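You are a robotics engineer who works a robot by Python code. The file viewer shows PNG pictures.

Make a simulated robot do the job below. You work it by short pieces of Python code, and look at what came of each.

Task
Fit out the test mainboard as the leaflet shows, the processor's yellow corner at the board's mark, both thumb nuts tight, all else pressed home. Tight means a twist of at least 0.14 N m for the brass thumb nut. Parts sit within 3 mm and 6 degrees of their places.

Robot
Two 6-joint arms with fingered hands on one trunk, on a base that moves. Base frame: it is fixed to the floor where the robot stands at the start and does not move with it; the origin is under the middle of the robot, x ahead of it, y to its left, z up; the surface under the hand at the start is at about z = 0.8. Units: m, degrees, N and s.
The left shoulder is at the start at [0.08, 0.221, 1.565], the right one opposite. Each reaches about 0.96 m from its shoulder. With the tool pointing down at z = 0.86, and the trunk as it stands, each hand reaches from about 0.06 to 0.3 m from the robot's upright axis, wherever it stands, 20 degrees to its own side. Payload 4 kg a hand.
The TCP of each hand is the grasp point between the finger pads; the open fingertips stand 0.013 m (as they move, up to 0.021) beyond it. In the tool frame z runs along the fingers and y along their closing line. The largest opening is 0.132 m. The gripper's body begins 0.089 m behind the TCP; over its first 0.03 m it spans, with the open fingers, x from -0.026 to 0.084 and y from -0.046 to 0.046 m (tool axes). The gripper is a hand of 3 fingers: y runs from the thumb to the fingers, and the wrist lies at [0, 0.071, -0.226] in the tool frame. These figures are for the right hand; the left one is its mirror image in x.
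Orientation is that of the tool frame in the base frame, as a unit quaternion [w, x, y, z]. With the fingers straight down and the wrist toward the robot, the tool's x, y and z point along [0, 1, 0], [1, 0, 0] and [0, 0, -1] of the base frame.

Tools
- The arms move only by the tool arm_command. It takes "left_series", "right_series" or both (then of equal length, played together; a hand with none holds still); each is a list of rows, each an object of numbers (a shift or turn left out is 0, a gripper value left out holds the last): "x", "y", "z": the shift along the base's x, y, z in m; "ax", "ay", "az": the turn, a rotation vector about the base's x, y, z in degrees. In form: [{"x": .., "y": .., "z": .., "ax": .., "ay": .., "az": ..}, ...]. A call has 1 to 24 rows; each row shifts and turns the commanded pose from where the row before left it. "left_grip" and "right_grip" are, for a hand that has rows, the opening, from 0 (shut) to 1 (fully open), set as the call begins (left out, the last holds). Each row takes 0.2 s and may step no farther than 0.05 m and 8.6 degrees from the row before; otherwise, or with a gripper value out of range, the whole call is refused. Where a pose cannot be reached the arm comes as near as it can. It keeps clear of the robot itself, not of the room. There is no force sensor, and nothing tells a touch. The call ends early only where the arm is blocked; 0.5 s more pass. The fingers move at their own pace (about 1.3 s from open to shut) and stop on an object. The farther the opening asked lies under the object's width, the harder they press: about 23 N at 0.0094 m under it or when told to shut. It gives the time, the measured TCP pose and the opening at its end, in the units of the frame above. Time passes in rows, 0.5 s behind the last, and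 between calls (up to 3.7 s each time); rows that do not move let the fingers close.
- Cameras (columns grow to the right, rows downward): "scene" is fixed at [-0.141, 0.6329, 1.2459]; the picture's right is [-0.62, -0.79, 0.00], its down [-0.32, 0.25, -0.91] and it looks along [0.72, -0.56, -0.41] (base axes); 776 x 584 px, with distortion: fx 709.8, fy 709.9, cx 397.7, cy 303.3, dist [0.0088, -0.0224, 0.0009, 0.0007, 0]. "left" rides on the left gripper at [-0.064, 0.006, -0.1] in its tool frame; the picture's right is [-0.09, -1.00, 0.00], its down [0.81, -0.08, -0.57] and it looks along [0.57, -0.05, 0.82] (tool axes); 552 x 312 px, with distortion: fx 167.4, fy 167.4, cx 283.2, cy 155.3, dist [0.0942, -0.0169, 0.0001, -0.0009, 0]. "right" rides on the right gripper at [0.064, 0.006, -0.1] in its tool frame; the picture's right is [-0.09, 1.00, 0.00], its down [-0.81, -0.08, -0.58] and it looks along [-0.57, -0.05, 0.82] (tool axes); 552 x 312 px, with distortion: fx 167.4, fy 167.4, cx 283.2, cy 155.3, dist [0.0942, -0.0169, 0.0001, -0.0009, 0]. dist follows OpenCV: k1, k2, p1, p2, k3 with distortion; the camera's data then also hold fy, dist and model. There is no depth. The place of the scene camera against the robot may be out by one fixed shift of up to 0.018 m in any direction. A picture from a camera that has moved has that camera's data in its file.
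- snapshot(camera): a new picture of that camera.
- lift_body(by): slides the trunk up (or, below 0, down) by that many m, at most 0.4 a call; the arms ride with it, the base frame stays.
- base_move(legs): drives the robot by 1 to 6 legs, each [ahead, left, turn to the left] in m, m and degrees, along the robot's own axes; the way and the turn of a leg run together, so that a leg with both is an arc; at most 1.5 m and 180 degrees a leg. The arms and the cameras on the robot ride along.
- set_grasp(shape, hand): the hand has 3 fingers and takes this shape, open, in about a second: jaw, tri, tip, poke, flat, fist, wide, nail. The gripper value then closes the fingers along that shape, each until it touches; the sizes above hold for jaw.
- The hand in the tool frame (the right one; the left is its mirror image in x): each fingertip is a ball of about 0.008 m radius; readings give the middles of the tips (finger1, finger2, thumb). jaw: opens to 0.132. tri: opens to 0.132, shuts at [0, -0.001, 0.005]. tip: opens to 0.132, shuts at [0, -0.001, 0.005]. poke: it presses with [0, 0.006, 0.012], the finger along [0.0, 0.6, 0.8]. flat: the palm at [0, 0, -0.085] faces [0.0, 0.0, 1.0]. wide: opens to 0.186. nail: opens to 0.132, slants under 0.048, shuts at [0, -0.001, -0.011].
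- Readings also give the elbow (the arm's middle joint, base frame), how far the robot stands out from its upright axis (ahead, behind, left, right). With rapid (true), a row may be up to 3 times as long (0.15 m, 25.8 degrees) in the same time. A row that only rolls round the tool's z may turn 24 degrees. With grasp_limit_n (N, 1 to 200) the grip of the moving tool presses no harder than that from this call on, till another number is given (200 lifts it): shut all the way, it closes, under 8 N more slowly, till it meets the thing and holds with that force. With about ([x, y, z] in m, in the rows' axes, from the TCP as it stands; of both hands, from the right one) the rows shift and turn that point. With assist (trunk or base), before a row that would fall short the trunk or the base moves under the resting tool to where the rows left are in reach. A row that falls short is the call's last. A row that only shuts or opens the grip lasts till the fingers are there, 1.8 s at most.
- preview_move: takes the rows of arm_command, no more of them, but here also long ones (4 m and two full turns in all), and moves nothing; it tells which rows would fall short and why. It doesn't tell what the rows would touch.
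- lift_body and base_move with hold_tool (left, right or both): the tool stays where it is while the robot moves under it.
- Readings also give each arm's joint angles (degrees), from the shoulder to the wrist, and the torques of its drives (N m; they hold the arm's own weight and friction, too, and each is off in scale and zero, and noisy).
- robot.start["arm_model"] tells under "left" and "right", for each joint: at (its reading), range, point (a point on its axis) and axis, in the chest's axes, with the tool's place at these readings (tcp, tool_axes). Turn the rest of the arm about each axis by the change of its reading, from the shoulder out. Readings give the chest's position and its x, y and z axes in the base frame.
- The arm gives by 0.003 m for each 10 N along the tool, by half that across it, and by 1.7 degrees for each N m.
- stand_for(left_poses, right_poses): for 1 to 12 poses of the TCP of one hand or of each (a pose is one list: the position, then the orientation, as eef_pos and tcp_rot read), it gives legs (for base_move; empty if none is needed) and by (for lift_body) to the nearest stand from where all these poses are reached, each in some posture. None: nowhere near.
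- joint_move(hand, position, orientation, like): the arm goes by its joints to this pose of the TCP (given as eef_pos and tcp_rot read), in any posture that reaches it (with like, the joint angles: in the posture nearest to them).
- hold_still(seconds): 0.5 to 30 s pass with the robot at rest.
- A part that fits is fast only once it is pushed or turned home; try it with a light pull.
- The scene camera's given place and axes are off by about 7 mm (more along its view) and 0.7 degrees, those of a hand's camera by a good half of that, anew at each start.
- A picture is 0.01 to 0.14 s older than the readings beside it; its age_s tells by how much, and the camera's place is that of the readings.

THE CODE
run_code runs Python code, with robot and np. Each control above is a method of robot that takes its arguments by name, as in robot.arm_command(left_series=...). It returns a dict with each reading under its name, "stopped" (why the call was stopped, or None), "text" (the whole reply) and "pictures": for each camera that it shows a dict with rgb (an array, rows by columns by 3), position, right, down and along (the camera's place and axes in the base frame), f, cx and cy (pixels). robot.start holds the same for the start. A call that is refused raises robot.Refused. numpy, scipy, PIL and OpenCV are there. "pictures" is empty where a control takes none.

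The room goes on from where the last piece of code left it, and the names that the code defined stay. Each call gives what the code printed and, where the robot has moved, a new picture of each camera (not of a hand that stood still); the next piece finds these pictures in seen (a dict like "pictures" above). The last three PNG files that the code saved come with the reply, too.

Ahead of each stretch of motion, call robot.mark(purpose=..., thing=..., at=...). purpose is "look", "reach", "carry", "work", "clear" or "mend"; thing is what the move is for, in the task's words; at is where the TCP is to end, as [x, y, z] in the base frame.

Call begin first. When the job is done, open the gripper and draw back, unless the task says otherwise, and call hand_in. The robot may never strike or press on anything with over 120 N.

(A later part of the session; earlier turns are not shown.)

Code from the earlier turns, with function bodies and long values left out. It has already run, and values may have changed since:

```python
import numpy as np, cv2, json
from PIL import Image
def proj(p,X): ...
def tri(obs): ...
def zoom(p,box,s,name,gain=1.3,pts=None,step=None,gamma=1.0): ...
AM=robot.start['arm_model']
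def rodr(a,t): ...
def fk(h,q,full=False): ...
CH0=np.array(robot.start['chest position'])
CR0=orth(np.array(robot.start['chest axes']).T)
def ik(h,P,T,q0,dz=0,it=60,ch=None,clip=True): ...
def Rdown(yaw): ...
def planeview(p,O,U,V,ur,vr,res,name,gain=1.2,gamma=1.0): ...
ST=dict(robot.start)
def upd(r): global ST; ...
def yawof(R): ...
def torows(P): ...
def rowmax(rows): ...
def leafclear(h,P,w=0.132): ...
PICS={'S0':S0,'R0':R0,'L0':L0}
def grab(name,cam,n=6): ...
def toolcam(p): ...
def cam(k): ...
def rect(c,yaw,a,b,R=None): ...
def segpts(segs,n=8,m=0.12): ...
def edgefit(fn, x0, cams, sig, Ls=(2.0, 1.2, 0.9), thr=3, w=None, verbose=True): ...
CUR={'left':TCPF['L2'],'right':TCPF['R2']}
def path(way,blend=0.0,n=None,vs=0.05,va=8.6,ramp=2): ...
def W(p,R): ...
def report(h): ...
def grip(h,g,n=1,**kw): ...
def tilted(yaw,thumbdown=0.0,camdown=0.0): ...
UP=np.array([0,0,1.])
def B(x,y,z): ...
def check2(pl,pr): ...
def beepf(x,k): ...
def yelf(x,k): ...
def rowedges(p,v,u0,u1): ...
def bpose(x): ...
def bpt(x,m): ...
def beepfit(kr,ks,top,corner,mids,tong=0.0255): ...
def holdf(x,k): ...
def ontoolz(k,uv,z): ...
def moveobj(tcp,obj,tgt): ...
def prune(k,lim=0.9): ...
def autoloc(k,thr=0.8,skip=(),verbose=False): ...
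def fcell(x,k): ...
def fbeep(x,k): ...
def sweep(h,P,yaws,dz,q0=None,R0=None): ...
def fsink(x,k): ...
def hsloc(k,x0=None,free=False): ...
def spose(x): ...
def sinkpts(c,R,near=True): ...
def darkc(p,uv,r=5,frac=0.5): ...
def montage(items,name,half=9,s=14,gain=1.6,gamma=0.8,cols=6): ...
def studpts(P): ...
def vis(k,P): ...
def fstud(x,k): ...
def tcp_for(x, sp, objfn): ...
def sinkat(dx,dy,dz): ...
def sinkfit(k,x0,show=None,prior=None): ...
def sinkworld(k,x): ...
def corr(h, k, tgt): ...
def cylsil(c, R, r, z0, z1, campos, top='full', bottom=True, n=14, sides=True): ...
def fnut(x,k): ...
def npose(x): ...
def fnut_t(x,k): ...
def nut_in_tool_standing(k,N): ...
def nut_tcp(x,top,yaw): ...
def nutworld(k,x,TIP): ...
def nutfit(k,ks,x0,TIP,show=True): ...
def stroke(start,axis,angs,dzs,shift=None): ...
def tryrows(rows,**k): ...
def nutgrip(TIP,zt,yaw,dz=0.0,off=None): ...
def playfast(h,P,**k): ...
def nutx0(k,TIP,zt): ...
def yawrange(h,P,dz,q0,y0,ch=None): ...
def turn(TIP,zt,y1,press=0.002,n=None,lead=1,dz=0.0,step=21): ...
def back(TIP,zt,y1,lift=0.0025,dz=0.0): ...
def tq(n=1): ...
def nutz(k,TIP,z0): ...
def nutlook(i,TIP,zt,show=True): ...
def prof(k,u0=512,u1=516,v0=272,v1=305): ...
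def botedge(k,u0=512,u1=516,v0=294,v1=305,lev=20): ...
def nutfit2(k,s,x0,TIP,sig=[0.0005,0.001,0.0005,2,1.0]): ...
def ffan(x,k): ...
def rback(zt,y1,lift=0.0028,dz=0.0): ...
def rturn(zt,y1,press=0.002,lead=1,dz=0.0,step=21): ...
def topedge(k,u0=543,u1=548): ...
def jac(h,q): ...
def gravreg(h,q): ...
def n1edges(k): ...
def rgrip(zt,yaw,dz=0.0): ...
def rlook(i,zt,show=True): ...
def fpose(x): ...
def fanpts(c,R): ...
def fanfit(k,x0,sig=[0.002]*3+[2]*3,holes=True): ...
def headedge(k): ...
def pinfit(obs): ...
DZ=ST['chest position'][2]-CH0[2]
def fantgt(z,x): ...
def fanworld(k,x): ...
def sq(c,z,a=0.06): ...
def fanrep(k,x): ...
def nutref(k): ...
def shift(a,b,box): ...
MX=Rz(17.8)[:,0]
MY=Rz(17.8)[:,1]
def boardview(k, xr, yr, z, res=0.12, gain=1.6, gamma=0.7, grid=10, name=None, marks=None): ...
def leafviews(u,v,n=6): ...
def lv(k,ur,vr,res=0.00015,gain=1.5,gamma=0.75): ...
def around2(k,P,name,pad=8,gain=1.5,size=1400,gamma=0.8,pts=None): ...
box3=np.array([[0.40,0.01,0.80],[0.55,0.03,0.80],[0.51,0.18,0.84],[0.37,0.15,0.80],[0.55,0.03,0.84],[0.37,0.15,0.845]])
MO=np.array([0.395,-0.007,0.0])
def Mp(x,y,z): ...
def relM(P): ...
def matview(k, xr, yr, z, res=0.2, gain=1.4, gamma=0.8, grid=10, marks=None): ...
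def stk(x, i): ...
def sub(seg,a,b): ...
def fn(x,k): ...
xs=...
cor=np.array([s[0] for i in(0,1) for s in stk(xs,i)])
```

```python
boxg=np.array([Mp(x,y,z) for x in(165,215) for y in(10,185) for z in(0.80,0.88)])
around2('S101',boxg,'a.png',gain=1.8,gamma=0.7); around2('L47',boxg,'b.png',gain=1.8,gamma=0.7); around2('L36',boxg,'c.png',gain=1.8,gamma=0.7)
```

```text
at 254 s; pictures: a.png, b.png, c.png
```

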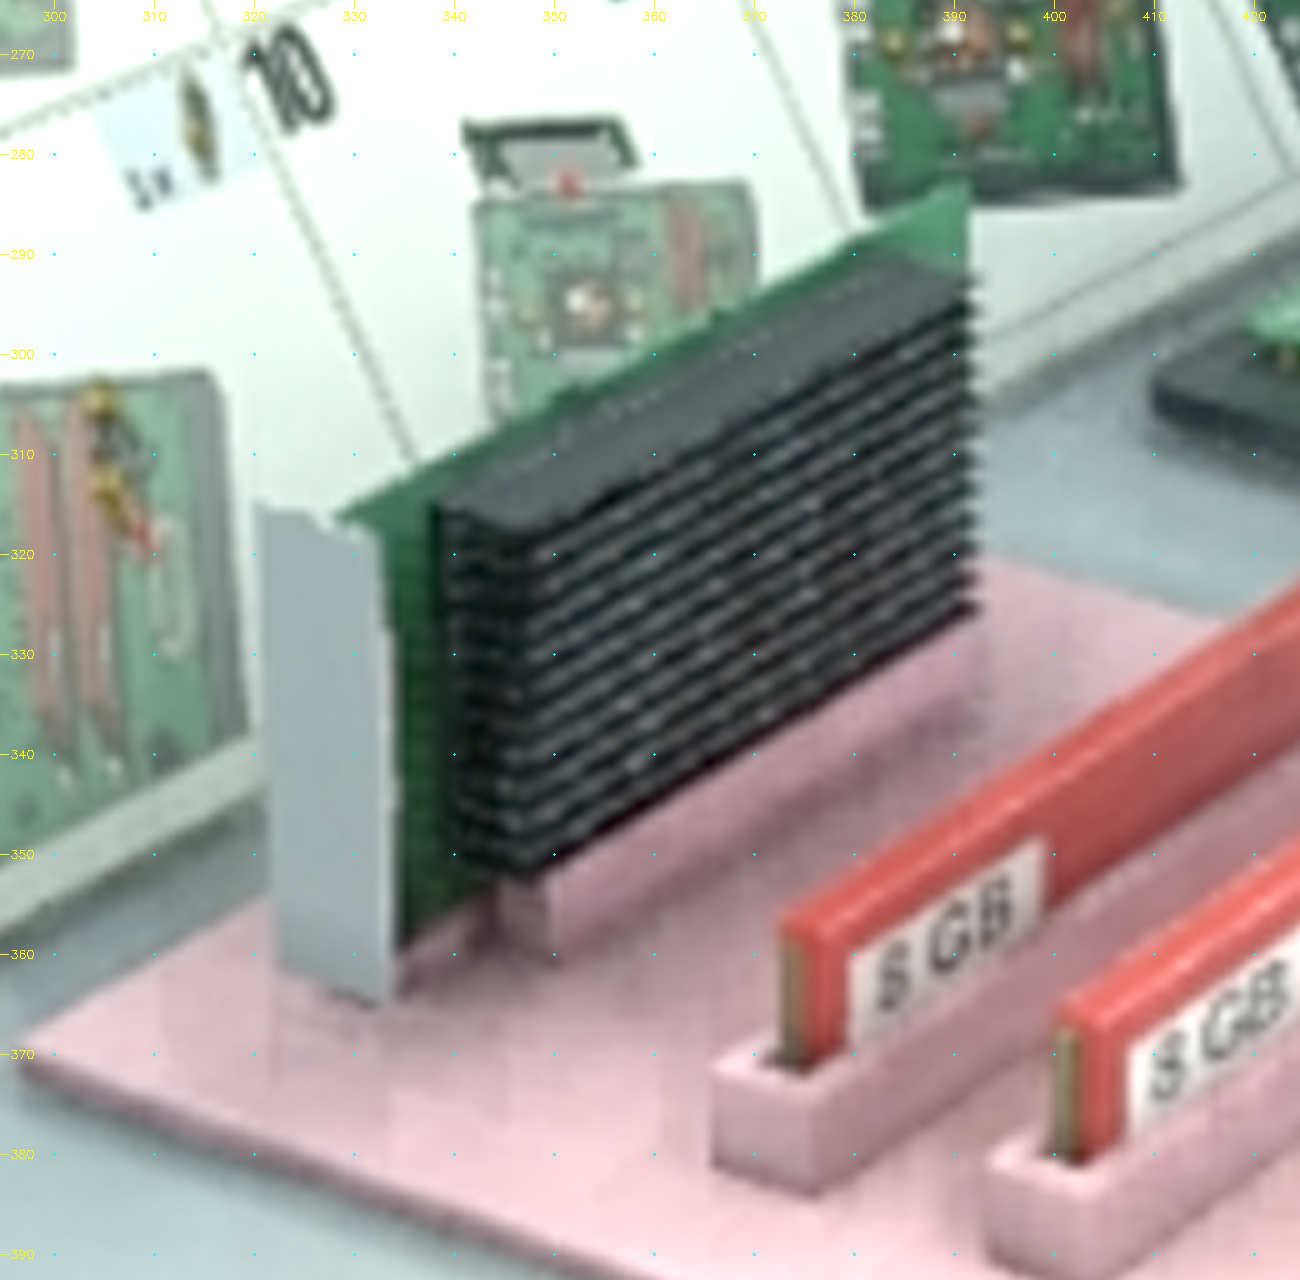

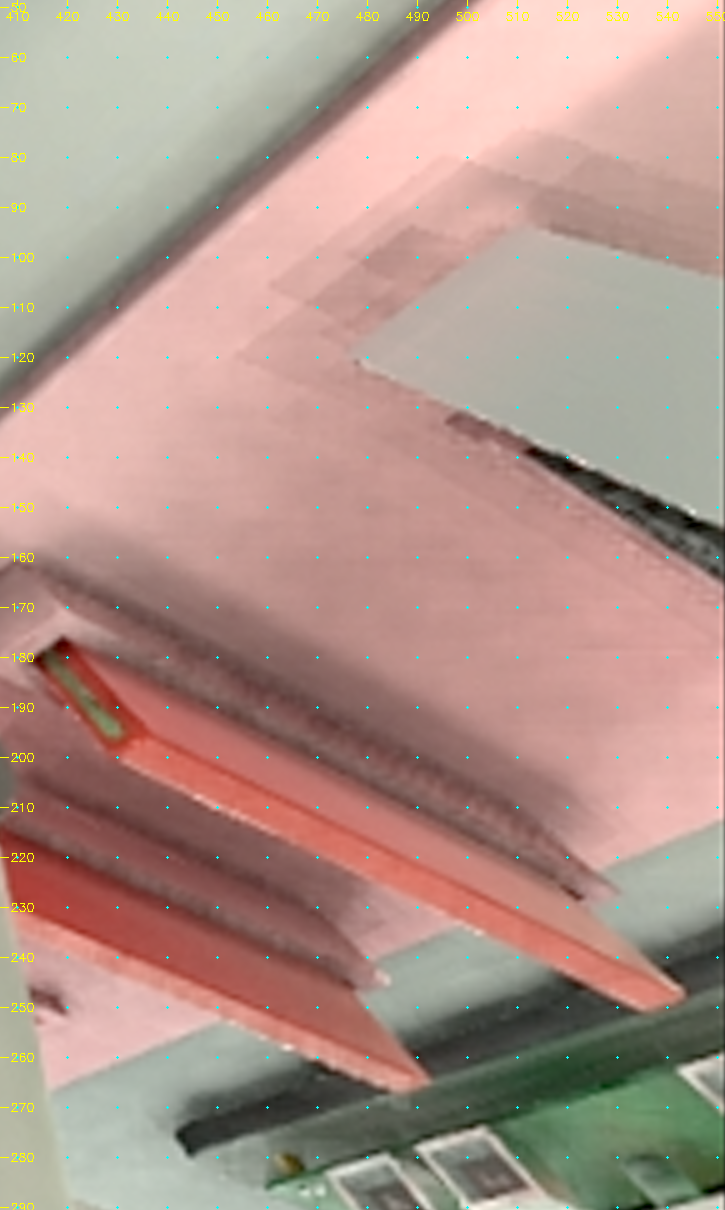

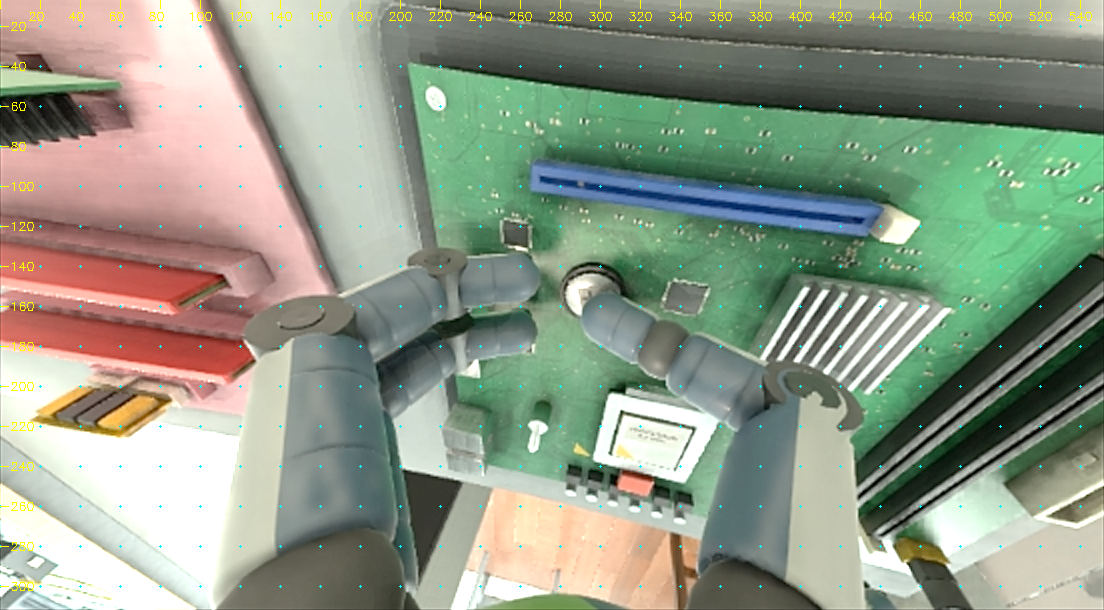

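```python
zoom(R24,(220,190,360,280),10,'a.png',gain=1.5,gamma=0.75)
def T(obs):
    X,e=tri([(cam(k),uv) for k,uv in obs]); print(relM(X)[0],e); return X
print('pcb top right'); T([('S101',(391.3,282.3)),('R24',(228.2,249.5))])
print('sink top near right'); T([('S101',(392.5,294.3)),('R24',(244.2,240.5))])
print('sink top near left'); T([('S101',(346.5,317.3)),('R24',(320.8,249.3))])
print('sink top far left'); T([('S101',(337.8,314.2)),('R24',(319.5,256.5))])
print('sink bottom near left'); T([('S101',(347,353)),('R24',(315,217.5))])
print('sink bottom near right'); T([('S101',(392.7,325.6)),('R24',(251.2,206.8))])
print('bracket bottom near'); T([('S101',(333.5,365.2)),('R24',(332,218.3)),('L47',(477,120))])
# finger outline from the wrist camera: planes x=+12 (finger 1) and x=0 (thumb)
tc=toolcam(PICS['R25']); print(PICS['R25']['tips'])
a=planeview(tc,np.array([0.012,0,0]),np.array([0,1.,0]),np.array([0,0,-1.]),(-0.08,0.08),(-0.02,0.09),0.0002,None,1.5,0.8)
b=planeview(tc,np.array([0.0,0,0]),np.array([0,1.,0]),np.array([0,0,-1.]),(-0.08,0.08),(-0.02,0.09),0.0002,None,1.5,0.8)
o=np.hstack([b[:,:400],a[:,400:]]).copy()
for y in range(-80,80,10):
    cv2.putText(o,str(y),((y+80)*5-8,12),0,0.4,(255,255,0),1)
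    for z in range(-20,90,10): cv2.circle(o,((y+80)*5,(90-z)*5),1,(0,255,255),-1)
for z in range(-10,90,10): cv2.putText(o,str(z),(2,(90-z)*5+4),0,0.4,(255,255,0),1)
Image.fromarray(o).resize((1400,962)).save('b.png')
```

```text
pcb top right
[197.83  24.56 874.65] [[0.0, 0.1], [-0.0, 0.1]]
sink top near right
[185.23  40.94 867.13] [[-0.4, -1.1], [0.4, -1.4]]
sink top near left
[185.01 139.81 867.86] [[0.3, 0.8], [-0.1, 1.0]]
sink top far left
[196.97 142.13 870.28] [[0.2, 0.6], [-0.1, 0.7]]
sink bottom near left
[185.8  140.79 819.71] [[0.0, 0.0], [-0.0, 0.0]]
sink bottom near right
[184.68  41.11 819.83] [[-0.2, -0.3], [0.1, -0.3]]
bracket bottom near
[184.76 169.24 816.19] [[0.0, -0.6], [-0.1, -0.1], [-1.4, -0.4]]
[[ 0.0125  0.0168  0.0052]
 [-0.0124  0.0169  0.0046]
 [ 0.0003 -0.0182  0.0042]]
at 254 s; pictures: a.png, b.png
```

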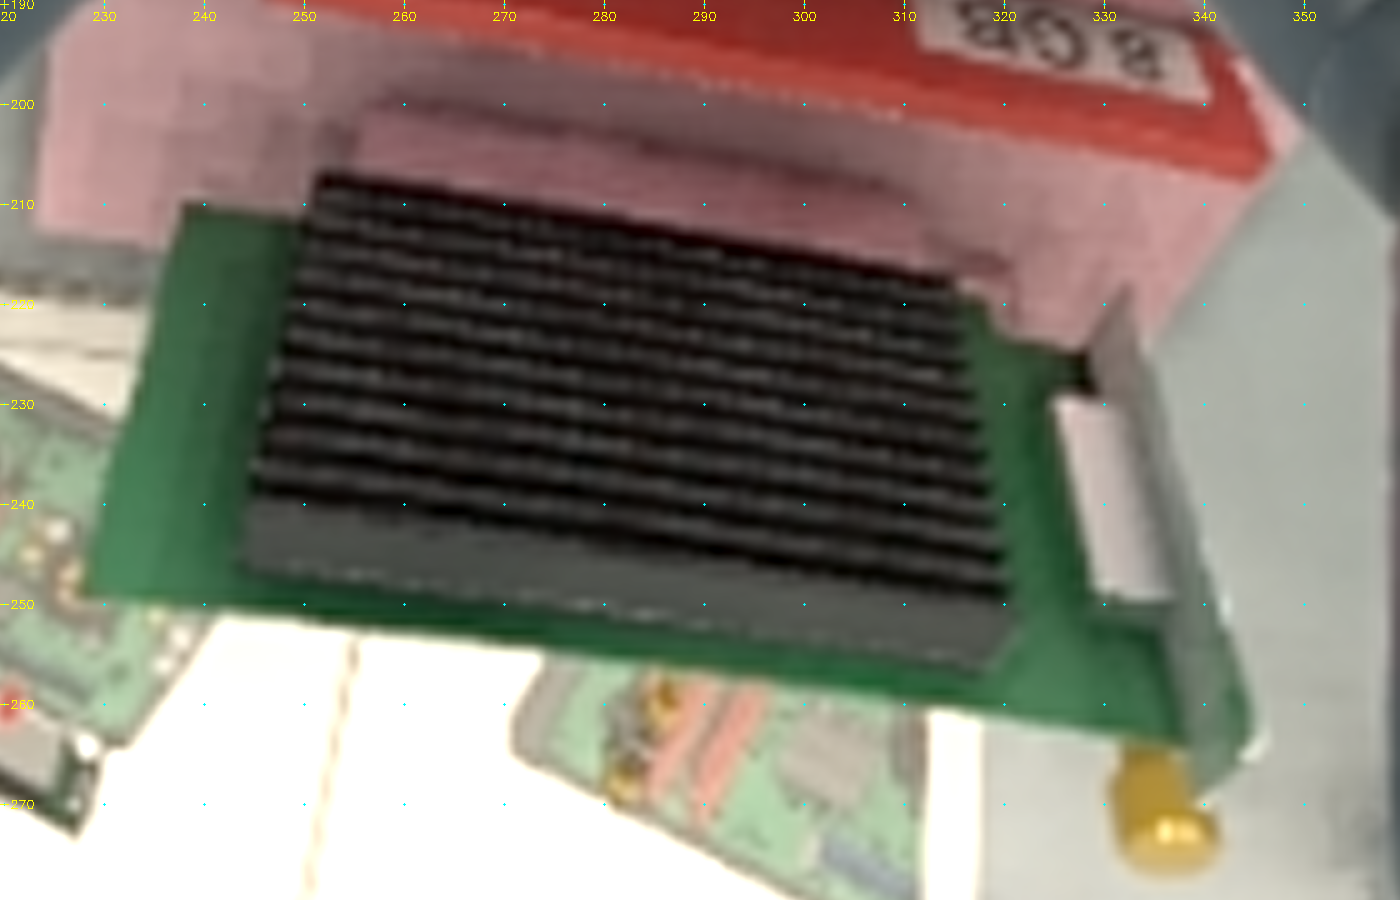

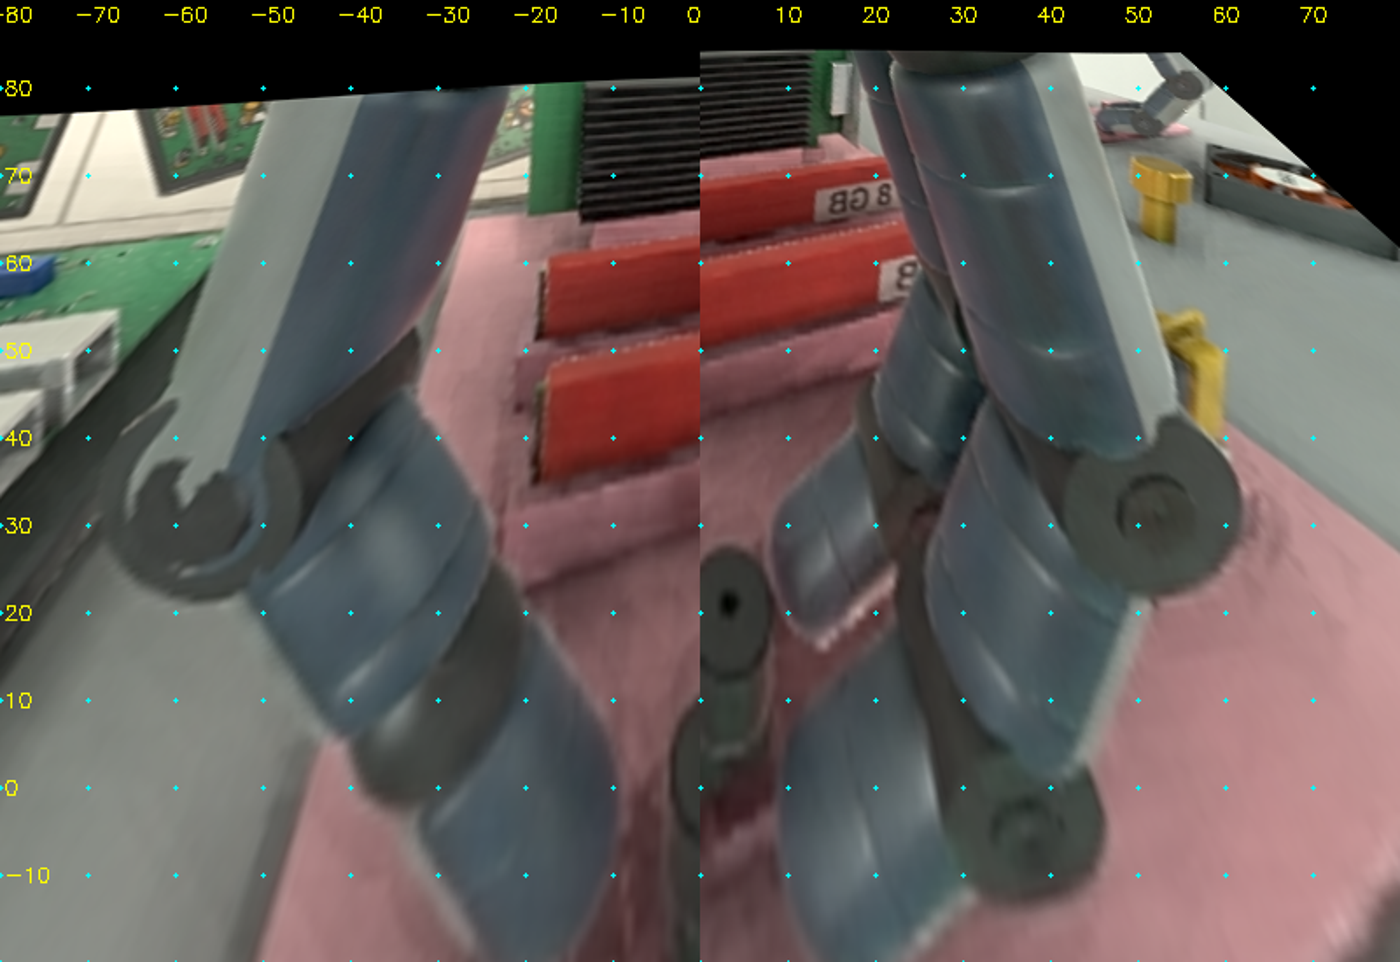

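```python
MYAW=17.6
ST_A=Mp(89.4,93.3,0.8385); ST_B=Mp(129.0,93.3,0.8385); PM=Mp(40,125,0.844)
SLA=B(40.1,-87.3,0); SLB=B(40.1,-108.1,0); HDR=B(44.65,-136.1,0)
def at(P,z): return np.array([P[0],P[1],z])
qs=np.array([-38,25,0,60,-20,-100,20.])
print(AM['right']['range'])
q,e=ik('right',at(ST_A,0.836),Rdown(MYAW),qs,-0.06,it=200,clip=False); print(q.round(0),e); qs=q
dzs=(0.003,-0.03,-0.06,-0.08,-0.1,-0.12,-0.14)
print(dzs)
for nm,P,yaw in (('near',at(ST_A,0.836),MYAW),('near up',at(ST_A,0.856),MYAW),('far',at(ST_B,0.836),MYAW),('far up',at(ST_B,0.856),MYAW),('mod',at(PM,0.84),MYAW),('mod up',at(PM,0.855),MYAW),('a',at(SLA,0.85),105.6),('b',at(SLB,0.85),105.6),('hdr',at(HDR,0.85),105.6),('hdr up',at(HDR,0.88),105.6)):
    s=''
    for dz in dzs:
        q,e=ik('right',P,Rdown(yaw),qs if yaw<90 else ST['right_joint angles'],dz,it=120,clip=False)
        s+=' %4.0f/%3.0f/%4.0f'%(q[5],q[3],q[6]) if e<1e-3 else '      ---     '
    print('%8s'%nm,s)
```

```text
[[-107.0, 107.0], [-66.0, 124.0], [0.0, 0.0], [2.0, 147.0], [-164.0, 164.0], [-115.0, 115.0], [-172.0, 172.0]]
[ -39.   40.    0.   25.   14. -103.   19.] 3.6174081936938884e-06
(0.003, -0.03, -0.06, -0.08, -0.1, -0.12, -0.14)
    near       ---           ---      -103/ 25/  19 -110/ 37/  21 -115/ 45/  23 -119/ 51/  24 -123/ 56/  25
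 near up       ---           ---      -110/ 37/  21 -115/ 45/  23 -119/ 51/  24 -123/ 56/  25 -127/ 60/  27
     far       ---           ---           ---           ---           ---      -111/ 31/  20 -117/ 39/  22
  far up       ---           ---           ---           ---      -111/ 31/  20 -117/ 39/  22 -121/ 45/  23
     mod       ---      -103/ 34/  24 -111/ 47/  27 -115/ 53/  29 -119/ 58/  30 -123/ 63/  32 -126/ 67/  33
  mod up   -94/ 18/  22 -107/ 41/  26 -114/ 52/  28 -118/ 57/  30 -122/ 62/  31 -125/ 66/  33 -128/ 70/  34
       a   -69/ 45/ -80  -75/ 56/ -86  -80/ 64/ -90  -83/ 69/ -92  -85/ 73/ -94  -88/ 77/ -97  -91/ 80/ -99
       b   -68/ 44/ -82  -73/ 55/ -87  -78/ 63/ -91  -81/ 68/ -94  -84/ 72/ -96  -86/ 76/ -98  -89/ 80/-101
     hdr   -64/ 40/ -83  -71/ 52/ -89  -75/ 61/ -93  -78/ 66/ -96  -81/ 70/ -98  -84/ 74/-100  -87/ 77/-103
  hdr up   -70/ 51/ -88  -75/ 61/ -93  -80/ 68/ -97  -83/ 72/ -99  -85/ 76/-102  -88/ 79/-104  -90/ 82/-106
at 254 s; pictures: none, as the robot has not moved
```

```python
SHO={'left':np.array([0.08,0.221]),'right':np.array([0.08,-0.221])}
def qtrack(h,P,dz,q0=None):
    q=np.array(ST[h+'_joint angles'] if q0 is None else q0,float); out=[]
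    for p,R in P:
        q,e=ik(h,p,R,q,dz,clip=False); out.append(np.r_[q,e])
    return np.array(out)
def lean(h,p,R,deg):
    w=(p+R@[0,0.071,-0.226])[:2]-SHO[h]; w/=np.linalg.norm(w); ax=np.array([w[1],-w[0],0.])
    return rodr(ax,np.radians(deg))@R
def relieve(h,P,dz,lim=-110,sm=4,q0=None,ends=(True,True)):
    q=np.array(ST[h+'_joint angles'] if q0 is None else q0,float); need=[]
    for p,R in P:
        t=0
        while True:
            q2,e=ik(h,p,lean(h,p,R,t),q,dz,clip=False)
            if (e<1e-3 and q2[5]>=lim and q2[3]>27) or t>40: break
            t+=1
        q=q2; need.append(t)
    need=np.array(need,float); n=len(need)
    d=np.array([need[max(0,i-sm//2):i+sm//2+1].max() for i in range(n)]); d=np.array([d[max(0,i-sm//2):i+sm//2+1].mean() for i in range(n)])
    i=np.arange(n)
    if ends[0]: d=np.minimum(d,np.maximum(need,i*1.5)); d[0]=0
    if ends[1]: d=np.minimum(d,np.maximum(need,(n-1-i)*1.5)); d[-1]=0
    return [(p,lean(h,p,R,t)) for (p,R),t in zip(P,d)],d
def dense(h,*way,blend=0.02,start=None): return path([start or CUR[h]]+list(way),blend=blend,n=80,ramp=1)
def rerows(P,**k): return path(P,**k)
pl0,Rl0=CUR['left']
D=dense('left',W(pl0+[0,0,0.03],tilted(8,2)),W((0.50,-0.04,0.915),-35),W((0.47,0.15,0.93),-100),W((0.46,0.39,0.93),-150),blend=0.02)
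D2,d=relieve('left',D,DZ,lim=-111,sm=10); print(d.round(0))
PLl=rerows(D2); Q=qtrack('left',PLl,DZ); print(len(PLl))
for (p,R),q in zip(PLl,Q): print(p.round(3),round(yawof(R)),q.round(0)[:7])
```

```text
[ 0.  2.  3. 10. 13. 16. 19. 21. 22. 24. 25. 27. 28. 29. 30. 31. 32. 33. 33. 34. 34. 35. 35. 36. 36. 36. 36. 36. 36. 36. 36. 36. 36. 36. 36. 35. 35. 35. 34.
 34. 33. 32. 32. 31. 30. 29. 28. 27. 25. 24. 23. 21. 19. 18. 16. 14. 12. 10.  8.  6.  5.  3.  2.  1.  1.  0.  0.  0.  0.  0.  0.  0.  0.  0.  0.  0.  0.  0.
  0.  0.  0.]
27
[ 0.516 -0.135  0.871] 15 [ -34.   41.    0.   40.   30. -107.   51.]
[ 0.516 -0.135  0.878] 13 [ -34.   38.    0.   47.   29. -109.   51.]
[ 0.516 -0.134  0.888] 11 [ -35.   34.    0.   56.   28. -111.   49.]
[ 0.515 -0.132  0.897] 9 [ -35.   28.    0.   68.   26. -111.   46.]
[ 0.514 -0.123  0.903] 5 [ -35.   23.    0.   77.   24. -110.   40.]
[ 0.512 -0.109  0.905] 359 [ -34.   19.    0.   83.   20. -111.   32.]
[ 0.509 -0.094  0.907] 353 [ -34.   15.    0.   88.   15. -111.   24.]
[ 0.506 -0.078  0.909] 345 [ -33.   12.    0.   93.   10. -110.   16.]
[ 0.504 -0.061  0.912] 336 [ -33.    9.    0.   96.    5. -111.    7.]
[ 0.501 -0.044  0.914] 327 [ -32.    7.    0.  100.   -1. -110.   -1.]
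[ 0.497 -0.023  0.916] 317 [ -32.    5.    0.  102.   -6. -111.   -9.]
[0.494 0.001 0.918] 307 [ -31.    2.    0.  105.  -12. -110.  -18.]
[0.49  0.023 0.92 ] 298 [ -30.   -0.    0.  108.  -18. -109.  -27.]
[0.486 0.046 0.922] 290 [ -29.   -2.    0.  110.  -23. -107.  -36.]
[0.483 0.068 0.924] 284 [ -27.   -3.    0.  112.  -28. -106.  -45.]
[0.48  0.089 0.925] 277 [ -26.   -4.    0.  113.  -32. -105.  -55.]
[0.477 0.109 0.927] 272 [ -25.   -4.    0.  114.  -36. -104.  -64.]
[0.474 0.127 0.928] 267 [ -23.   -4.    0.  114.  -38. -103.  -74.]
[0.471 0.146 0.929] 261 [ -21.   -3.    0.  113.  -40. -103.  -84.]
[0.469 0.169 0.93 ] 256 [ -18.   -2.    0.  113.  -41. -101.  -95.]
[0.468 0.2   0.93 ] 250 [ -13.   -2.    0.  113.  -40.  -98. -106.]
[0.466 0.235 0.93 ] 242 [  -8.   -3.    0.  113.  -37.  -93. -118.]
[0.465 0.274 0.93 ] 234 [  -1.   -4.    0.  115.  -32.  -86. -130.]
[0.463 0.313 0.93 ] 226 [   7.   -5.    0.  116.  -24.  -79. -143.]
[0.462 0.351 0.93 ] 218 [  15.   -5.    0.  116.  -15.  -74. -157.]
[0.461 0.377 0.93 ] 213 [  20.   -4.    0.  115.   -8.  -72. -168.]
[0.46 0.39 0.93] 210 [  23.   -4.    0.  115.   -5.  -71. -173.]
at 254 s; pictures: none, as the robot has not moved
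```

```python
def armpts(h,q,dz):
    p,t,pts,axs=fk(h,q,True); c=CH0+[0,0,dz]
    return [c+CR0@pts[i] for i in (1,3,5)]+[c+CR0@p]
def segd(a,b,c,d):
    u=np.linspace(0,1,40)[:,None]; A=a+(b-a)*u; Cc=c+(d-c)*np.linspace(0,1,80)[:,None]
    return np.linalg.norm(A[:,None]-Cc[None],axis=2).min()
def sight(h,q,dz,tg):
    s,e,w,t=armpts(h,q,dz); C0=cam('S101')['position']
    return min(segd(s,e,C0,tg)-0.07,segd(e,e+(w-e)*0.3,C0,tg)-0.07,segd(e,w,C0,tg)-0.045,segd(w,t,C0,tg)-0.07)
qq=Q[-4][:7]
print(np.round(armpts('left',np.array(ST['left_joint angles']),DZ),3),ST['left_elbow'])
for P in [(0.46,0.39,0.93),(0.5,0.39,0.93),(0.55,0.42,0.95),(0.5,0.39,1.0),(0.55,0.40,1.02),(0.55,0.45,1.05),(0.6,0.45,1.0)]:
    q,e=ik('left',P,Rdown(232),qq,DZ,clip=False)
    print(P,q.round(0),[[round(sight('left',q,dz,tg),3) for tg in (at(SLA,0.85),at(ST_B,0.85),at(PM,0.84))] for dz in (-0.12,-0.07)],leafclear('left',[W(P,232)],0.075))
```

```text
[[ 0.08   0.221  1.446]
 [ 0.303  0.069  1.182]
 [ 0.578 -0.12   1.099]
 [ 0.513 -0.134  0.872]] [0.3027, 0.0666, 1.1806]
(0.46, 0.39, 0.93) [  19.   -3.    0.  113.  -21.  -77. -148.] [[np.float64(-0.045), np.float64(0.045), np.float64(0.048)], [np.float64(-0.001), np.float64(0.082), np.float64(0.087)]] (np.float64(0.194), np.float64(0.215))
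(0.5, 0.39, 0.93) [  17.    3.    0.  107.  -22.  -77. -146.] [[np.float64(-0.048), np.float64(0.04), np.float64(0.045)], [np.float64(-0.005), np.float64(0.079), np.float64(0.084)]] (np.float64(0.162), np.float64(0.176))
(0.55, 0.42, 0.95) [  19.   12.    0.   99.  -21.  -77. -148.] [[np.float64(-0.041), np.float64(0.037), np.float64(0.043)], [np.float64(0.004), np.float64(0.077), np.float64(0.085)]] (np.float64(0.149), np.float64(0.12))
(0.5, 0.39, 1.0) [  17.    7.    0.  115.  -22.  -87. -151.] [[np.float64(-0.047), np.float64(0.048), np.float64(0.046)], [np.float64(-0.006), np.float64(0.083), np.float64(0.083)]] (np.float64(0.189), np.float64(0.176))
(0.55, 0.4, 1.02) [  16.   15.    0.  107.  -22.  -88. -150.] [[np.float64(-0.025), np.float64(0.043), np.float64(0.05)], [np.float64(0.017), np.float64(0.082), np.float64(0.094)]] (np.float64(0.161), np.float64(0.125))
(0.55, 0.45, 1.05) [  22.   19.    0.  107.  -19.  -90. -156.] [[np.float64(0.002), np.float64(0.037), np.float64(0.056)], [np.float64(0.038), np.float64(0.081), np.float64(0.1)]] (np.float64(0.198), np.float64(0.112))
(0.6, 0.45, 1.0) [  20.   23.    0.   92.  -20.  -80. -151.] [[np.float64(0.024), np.float64(0.049), np.float64(0.073)], [np.float64(0.058), np.float64(0.093), np.float64(0.117)]] (np.float64(0.152), np.float64(0.064))
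at 254 s; pictures: none, as the robot has not moved
```

```python
D=dense('left',W(pl0+[0,0,0.032],tilted(8,2)),W((0.50,-0.04,0.915),-32),W((0.48,0.15,0.935),-80),W((0.51,0.33,0.96),-100),W((0.555,0.42,0.97),-106),blend=0.03)
D2,d=relieve('left',D,DZ,lim=-112,sm=10)
PLl=rerows(D2,n=23,ramp=2); PLl=[PLl[0]]+PLl; Q=qtrack('left',PLl,DZ); print(len(PLl),np.round(rowmax(torows(PLl)),3),Q[:,5].min(),d.max())
ROFF=np.array([0.0003,0.0012,0.0015])
hov=W(at(ST_B,0.864)-ROFF,tilted(MYAW,9))
pr0,Rr0=CUR['right']
D=dense('right',W((0.545,-0.22,0.905),105),W((0.51,-0.03,0.90),60),W((0.49,0.10,0.882),tilted(24,9)),hov,blend=0.02)
D2,d=relieve('right',D,DZ,lim=-112,sm=8); print(d.round(0))
PLr=rerows(D2,n=19,ramp=2); PLr=[PLr[0]]*(len(PLl)-len(PLr))+PLr; Qr=qtrack('right',PLr,DZ)
for (p,R),q,(p2,R2),q2 in zip(PLr,Qr,PLl,Q):
    a=armpts('left',q2[:7],DZ); b=armpts('right',q[:7],DZ)
    dm=min(segd(a[i],a[i+1],b[j],b[j+1]) for i in range(3) for j in range(3))
    print(p.round(3),round(yawof(R)),q.round(0)[:7],p2.round(3),round(dm,3))
check2(PLl,PLr)
```

```text
25 [0.046 7.985] -112.01168752213114 36.0
[ 0.  0.  0.  0.  0.  0.  0.  0.  0.  0.  0.  0.  0.  0.  0.  0.  0.  0.  0.  0.  0.  0.  0.  0.  0.  0.  1.  2.  3.  4.  5.  7.  9. 11. 12. 14. 16. 17. 18.
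 20. 21. 22. 23. 24. 25. 26. 26. 27. 27. 28. 28. 28. 28. 28. 28. 28. 28. 28. 28. 28. 28. 28. 27. 26. 26. 26. 25. 25. 24. 23. 23. 22. 21. 20. 19. 18. 17. 16.
 14. 12.  0.]
[ 0.574 -0.366  0.895] 135 [  12.   11.    0.   91.  -22.  -68. -145.] [ 0.516 -0.135  0.871] 0.205
[ 0.574 -0.366  0.895] 135 [  12.   11.    0.   91.  -22.  -68. -145.] [ 0.516 -0.135  0.871] 0.205
[ 0.574 -0.366  0.895] 135 [  12.   11.    0.   91.  -22.  -68. -145.] [ 0.516 -0.135  0.878] 0.205
[ 0.574 -0.366  0.895] 135 [  12.   11.    0.   91.  -22.  -68. -145.] [ 0.516 -0.134  0.891] 0.206
[ 0.574 -0.366  0.895] 135 [  12.   11.    0.   91.  -22.  -68. -145.] [ 0.515 -0.129  0.898] 0.215
[ 0.574 -0.366  0.895] 135 [  12.   11.    0.   91.  -22.  -68. -145.] [ 0.513 -0.121  0.904] 0.225
[ 0.571 -0.352  0.896] 132 [  10.   11.    0.   92.  -25.  -71. -141.] [ 0.511 -0.106  0.907] 0.224
[ 0.566 -0.324  0.898] 126 [   6.   10.    0.   93.  -29.  -75. -132.] [ 0.508 -0.091  0.909] 0.212
[ 0.557 -0.283  0.901] 118 [  -0.   10.    0.   94.  -35.  -83. -120.] [ 0.506 -0.073  0.911] 0.187
[ 0.549 -0.241  0.904] 109 [  -6.   11.    0.   93.  -39.  -92. -109.] [ 0.503 -0.056  0.913] 0.163
[ 0.542 -0.203  0.905] 101 [ -11.   12.    0.   92.  -41. -100.  -99.] [ 0.5   -0.034  0.916] 0.145
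[ 0.536 -0.17   0.904] 93 [ -15.   12.    0.   92.  -41. -105.  -88.] [ 0.496 -0.006  0.919] 0.138
[ 0.531 -0.145  0.903] 87 [ -18.    9.    0.   95.  -39. -107.  -77.] [0.493 0.024 0.922] 0.141
[ 0.527 -0.121  0.902] 83 [ -20.    7.    0.   98.  -36. -107.  -67.] [0.49  0.054 0.925] 0.144
[ 0.522 -0.095  0.902] 77 [ -23.    5.    0.   99.  -32. -108.  -56.] [0.487 0.083 0.928] 0.145
[ 0.517 -0.065  0.901] 71 [ -26.    5.    0.  100.  -27. -109.  -45.] [0.484 0.111 0.931] 0.143
[ 0.511 -0.033  0.9  ] 64 [ -28.    6.    0.   99.  -22. -111.  -34.] [0.482 0.137 0.934] 0.138
[ 0.506 -0.003  0.896] 56 [ -30.    7.    0.   98.  -15. -111.  -23.] [0.484 0.171 0.938] 0.141
[0.501 0.026 0.892] 47 [ -32.    8.    0.   96.   -8. -111.  -13.] [0.49  0.211 0.943] 0.151
[0.497 0.054 0.888] 37 [ -34.   10.    0.   92.   -2. -111.   -3.] [0.496 0.248 0.949] 0.163
[0.493 0.083 0.884] 28 [ -36.   13.    0.   88.    4. -112.    8.] [0.504 0.292 0.955] 0.178
[0.49  0.108 0.874] 20 [ -38.   17.    0.   80.    9. -111.   17.] [0.515 0.337 0.961] 0.191
[0.489 0.118 0.864] 17 [ -38.   24.    0.   70.   11. -114.   22.] [0.534 0.379 0.965] 0.205
[0.489 0.12  0.863] 18 [ -38.   28.    0.   63.   12. -117.   23.] [0.548 0.406 0.968] 0.216
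[0.489 0.12  0.862] 18 [ -38.   31.    0.   58.   12. -117.   24.] [0.555 0.42  0.97 ] 0.222
24 [0.046 7.985] [0.042 8.533] (np.float64(0.119), np.float64(0.128)) (np.float64(0.089), np.float64(0.223))
hands apart 0.045
right hand would fall short: row 23 (row 23: joint 5 at its end (1 is at the shoulder); short by 0.001 m and 4.0 degrees; no clear posture reaches the last pose from here; it does with the base 0.45 m ahead and 0.0 to the left; it does with the tool turned by [-13.0, -27.0, -3.0] degrees about the base axes; with assist the robot looks for a place from which the rows are in reach)
at 254 s; pictures: scene
```

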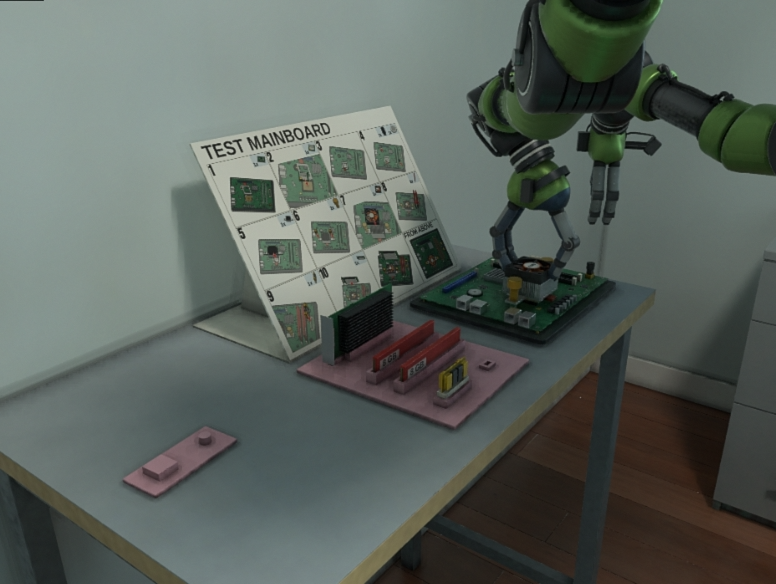

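```python
robot.mark(purpose='clear',thing='fan',at=[0.555,0.42,0.97])
grip('left',0.55)
def trunk(by,hold=None):
    global DZ
    z0=ST['chest position'][2]
    r=upd(robot.lift_body(by=by,**({'hold_tool':hold} if hold else {}))); d=ST['chest position'][2]-z0; DZ=ST['chest position'][2]-CH0[2]
    for h in('left','right'):
        if hold not in(h,'both'): CUR[h]=(CUR[h][0]+d*UP,CUR[h][1])
    print('trunk moved %.4f DZ %.4f'%(d,DZ)); report('left'); report('right')
trunk(0.07)
grab('L108','left'); grab('S108','scene',n=10)
print('hub',shift('S107','S108',(520,259,543,273)))
zoom(L108,(150,0,450,220),5,'b.png',gain=1.5,step=20,gamma=0.8)
```

```text
left t=255.4 p=[ 0.5135 -0.1345  0.8715] err(mm)=[-2.3  0.2  0.3] yaw=14.79 tilt=[0.61 0.98] w=0.0717 q=[-34.4, 39.9, 0.0, 42.7, 29.8, -108.4, 52.3] stop=None
   > left joints allow a turn about the tool's z of: [80.0, -120.0]
trunk moved 0.0706 DZ -0.0501
left t=256.9 p=[ 0.5156 -0.1355  0.9411] err(mm)=[-0.2 -0.8 -0.7] yaw=14.63 tilt=[0.54 0.89] w=0.0716 q=[-34.4, 40.1, 0.0, 42.1, 29.7, -108.2, 52.2] stop=None
right t=256.9 p=[ 0.5738 -0.3625  0.9664] err(mm)=[-0.1  3.1  0.9] yaw=135.18 tilt=[ 0.26 -0.02] w=0.0300 q=[11.7, 10.7, 0.0, 92.3, -22.0, -68.9, -145.1] stop=None
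hub (array([0.11, 0.02]), 0.997)
at 257 s; pictures: scene, right, left, b.png
```

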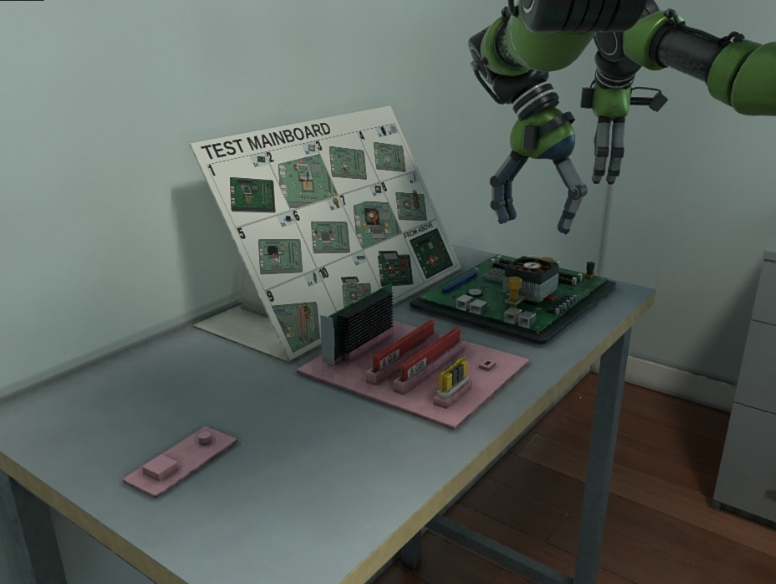

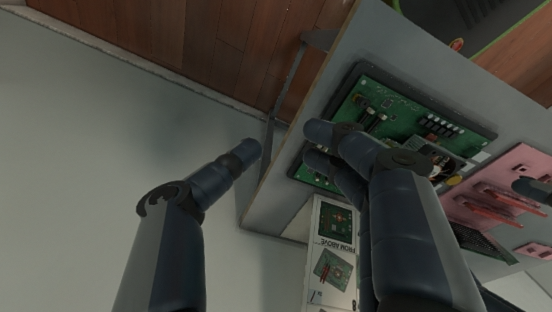

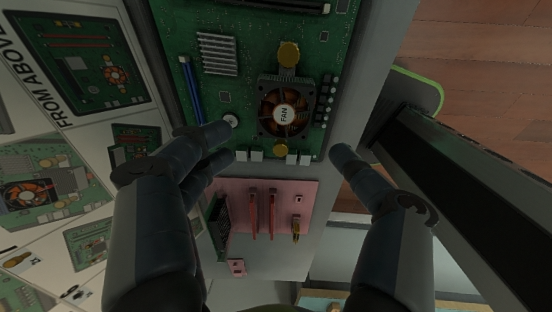

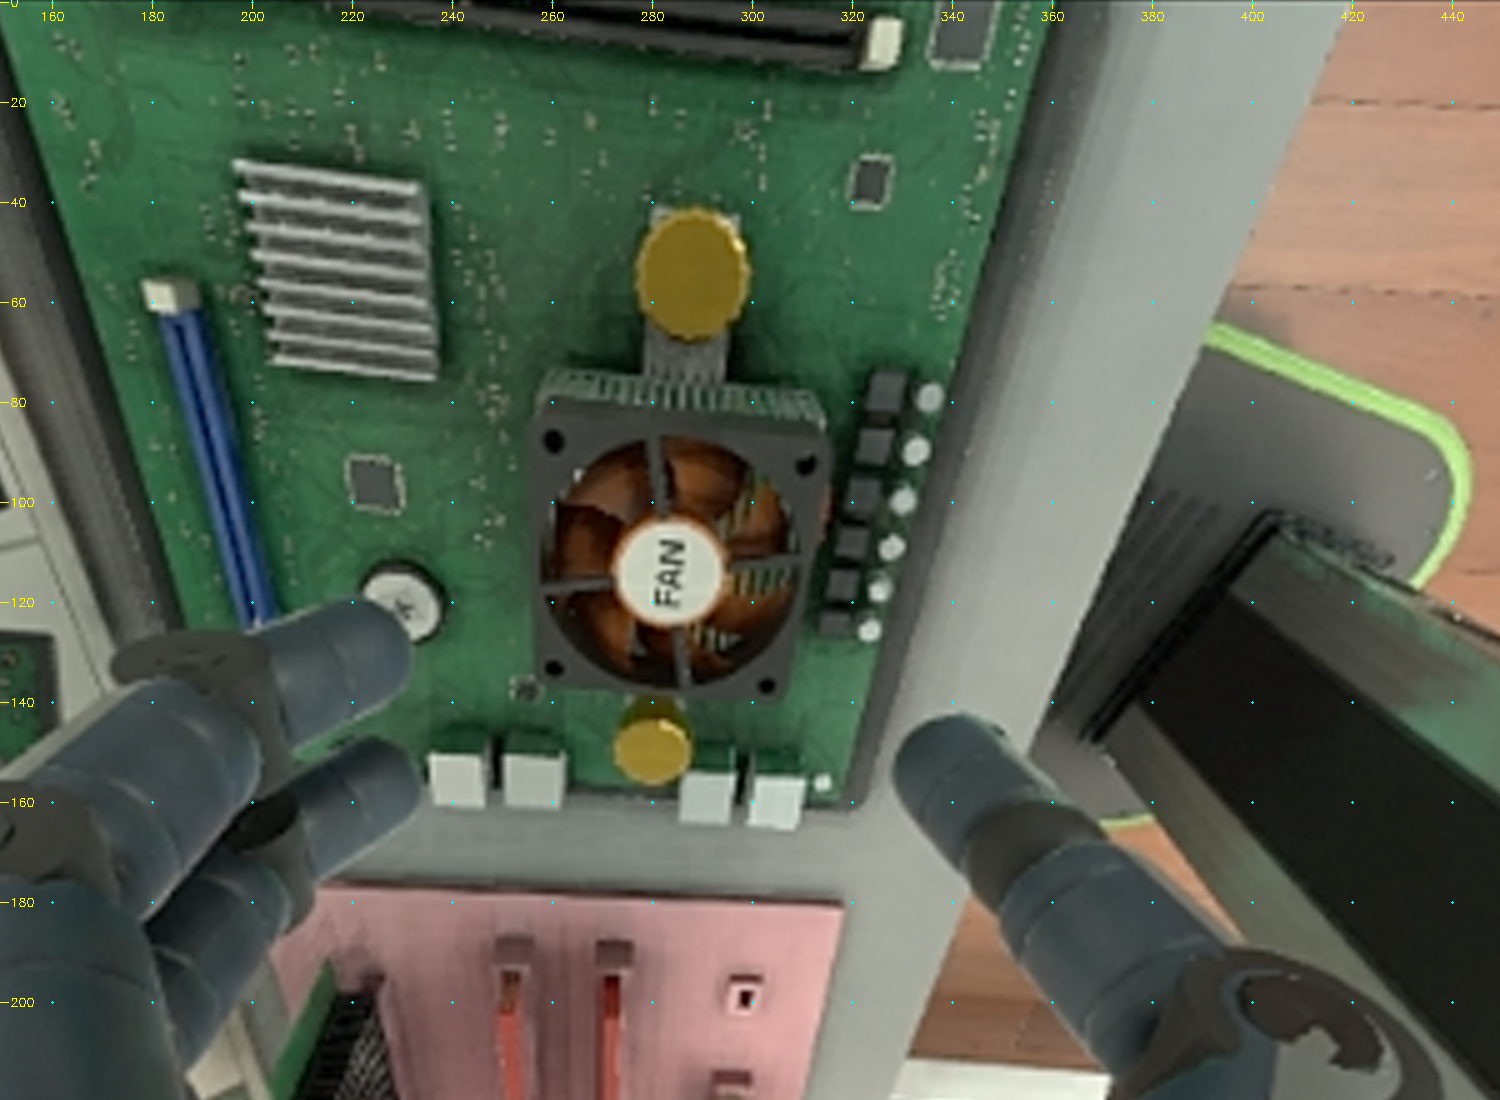

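```python
pl0,Rl0=CUR['left']
D=dense('left',W((0.51,-0.06,0.915),-25),W((0.495,0.12,0.925),-78),W((0.52,0.32,0.985),-100),W((0.555,0.42,1.02),-106),blend=0.04)
D2,d=relieve('left',D,DZ,lim=-112,sm=10); print(d.round(0))
PLl=rerows(D2,ramp=2); Q=qtrack('left',PLl,DZ); print(len(PLl),np.round(rowmax(torows(PLl)),3),Q[:,5].min(),d.max())
hov=W(at(ST_B,0.899)-ROFF,tilted(MYAW,2.6))
D=dense('right',W((0.545,-0.22,0.915),105),W((0.515,-0.04,0.90),68),W((0.495,0.085,0.899),tilted(28,3)),hov,blend=0.03)
D2,d=relieve('right',D,DZ,lim=-112,sm=8); print(d.round(0))
PLr=rerows(D2,ramp=2); print(len(PLr))
PLl=PLl+[PLl[-1]]*(25-len(PLl)); PLr=[PLr[0]]*(25-len(PLr))+PLr; Qr=qtrack('right',PLr,DZ); Q=qtrack('left',PLl,DZ)
for (p,R),q,(p2,R2),q2 in zip(PLr,Qr,PLl,Q):
    a=armpts('left',q2[:7],DZ); b=armpts('right',q[:7],DZ)
    dm=min(segd(a[i],a[i+1],b[j],b[j+1]) for i in range(3) for j in range(3))
    print(p.round(3),round(yawof(R)),q.round(0)[:7],p2.round(3),round(dm,3))
check2(PLl,PLr)
```

```text
[ 0.  2.  3.  4.  6.  8.  9. 10. 12. 14. 15. 16. 18. 20. 20. 21. 21. 21. 22. 22. 22. 23. 23. 23. 23. 24. 24. 24. 24. 24. 24. 24. 24. 24. 24. 23. 23. 23. 23.
 22. 22. 21. 21. 20. 19. 19. 18. 17. 16. 14. 13. 12. 10.  9.  8.  6.  5.  4.  3.  2.  1.  1.  0.  0.  0.  0.  0.  0.  0.  0.  0.  0.  0.  0.  0.  0.  0.  0.
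  0.  0.  0.]
23 [0.046 7.915] -111.15379419986616 24.0
[ 0.  0.  0.  0.  0.  0.  0.  0.  0.  0.  0.  0.  0.  0.  0.  0.  0.  0.  0.  0.  0.  0.  0.  0.  0.  0.  0.  0.  0.  0.  0.  0.  0.  0.  1.  2.  2.  3.  4.
  6.  7.  8.  9. 10. 11. 12. 13. 13. 14. 14. 15. 15. 16. 16. 16. 16. 17. 17. 17. 17. 17. 17. 17. 17. 17. 17. 17. 17. 17. 16. 15. 14. 13. 13. 12. 11. 10.  8.
  3.  2.  0.]
20
[ 0.574 -0.366  0.966] 135 [  12.   11.    0.   91.  -22.  -69. -145.] [ 0.516 -0.135  0.942] 0.205
[ 0.574 -0.366  0.966] 135 [  12.   11.    0.   91.  -22.  -69. -145.] [ 0.516 -0.132  0.941] 0.209
[ 0.574 -0.366  0.966] 135 [  12.   11.    0.   91.  -22.  -69. -145.] [ 0.515 -0.124  0.938] 0.217
[ 0.574 -0.366  0.966] 135 [  12.   11.    0.   91.  -22.  -69. -145.] [ 0.514 -0.112  0.934] 0.229
[ 0.574 -0.366  0.966] 135 [  12.   11.    0.   91.  -22.  -69. -145.] [ 0.513 -0.101  0.93 ] 0.24
[ 0.574 -0.366  0.966] 135 [  12.   11.    0.   91.  -22.  -69. -145.] [ 0.512 -0.089  0.925] 0.251
[ 0.571 -0.353  0.961] 132 [  10.   11.    0.   91.  -25.  -70. -141.] [ 0.511 -0.074  0.92 ] 0.246
[ 0.566 -0.328  0.953] 127 [   7.   10.    0.   90.  -29.  -73. -132.] [ 0.51  -0.055  0.917] 0.232
[ 0.559 -0.291  0.94 ] 120 [   1.   10.    0.   89.  -34.  -78. -120.] [ 0.508 -0.032  0.917] 0.207
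[ 0.552 -0.253  0.927] 112 [  -4.   10.    0.   86.  -38.  -84. -108.] [ 0.506 -0.006  0.918] 0.187
[ 0.544 -0.216  0.916] 104 [ -9.  11.   0.  83. -40. -90. -96.] [0.503 0.02  0.919] 0.168
[ 0.538 -0.179  0.912] 96 [-14.  13.   0.  80. -40. -97. -86.] [0.501 0.046 0.921] 0.151
[ 0.532 -0.141  0.908] 89 [ -18.   15.    0.   76.  -39. -103.  -76.] [0.499 0.072 0.922] 0.133
[ 0.526 -0.106  0.906] 82 [ -22.   16.    0.   75.  -36. -107.  -65.] [0.497 0.096 0.924] 0.118
[ 0.521 -0.077  0.903] 76 [ -25.   15.    0.   76.  -32. -109.  -54.] [0.497 0.12  0.927] 0.105
[ 0.516 -0.047  0.901] 70 [ -27.   14.    0.   77.  -27. -110.  -44.] [0.5   0.163 0.938] 0.11
[ 0.512 -0.022  0.9  ] 63 [ -29.   14.    0.   77.  -22. -110.  -34.] [0.506 0.207 0.951] 0.135
[0.509 0.001 0.9  ] 56 [ -31.   15.    0.   77.  -16. -111.  -25.] [0.511 0.251 0.964] 0.168
[0.505 0.024 0.899] 48 [ -32.   16.    0.   75.  -10. -111.  -16.] [0.517 0.294 0.977] 0.199
[0.501 0.048 0.899] 40 [ -33.   18.    0.   73.   -4. -111.   -7.] [0.527 0.337 0.991] 0.225
[0.497 0.071 0.899] 32 [ -35.   20.    0.   70.    1. -111.    2.] [0.541 0.379 1.006] 0.245
[0.494 0.093 0.899] 26 [ -36.   24.    0.   63.    7. -112.   11.] [0.55  0.406 1.015] 0.249
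[0.491 0.109 0.898] 21 [ -37.   30.    0.   53.   10. -112.   17.] [0.555 0.42  1.02 ] 0.244
[0.49  0.116 0.898] 19 [ -37.   36.    0.   42.   12. -112.   19.] [0.555 0.42  1.02 ] 0.237
[0.489 0.12  0.898] 18 [ -38.   39.    0.   36.   13. -110.   21.] [0.555 0.42  1.02 ] 0.233
24 [0.046 7.915] [0.04  7.703] (np.float64(0.113), np.float64(0.128)) (np.float64(0.105), np.float64(0.196))
hands apart 0.034
every row is in reach
at 257 s; pictures: scene
```

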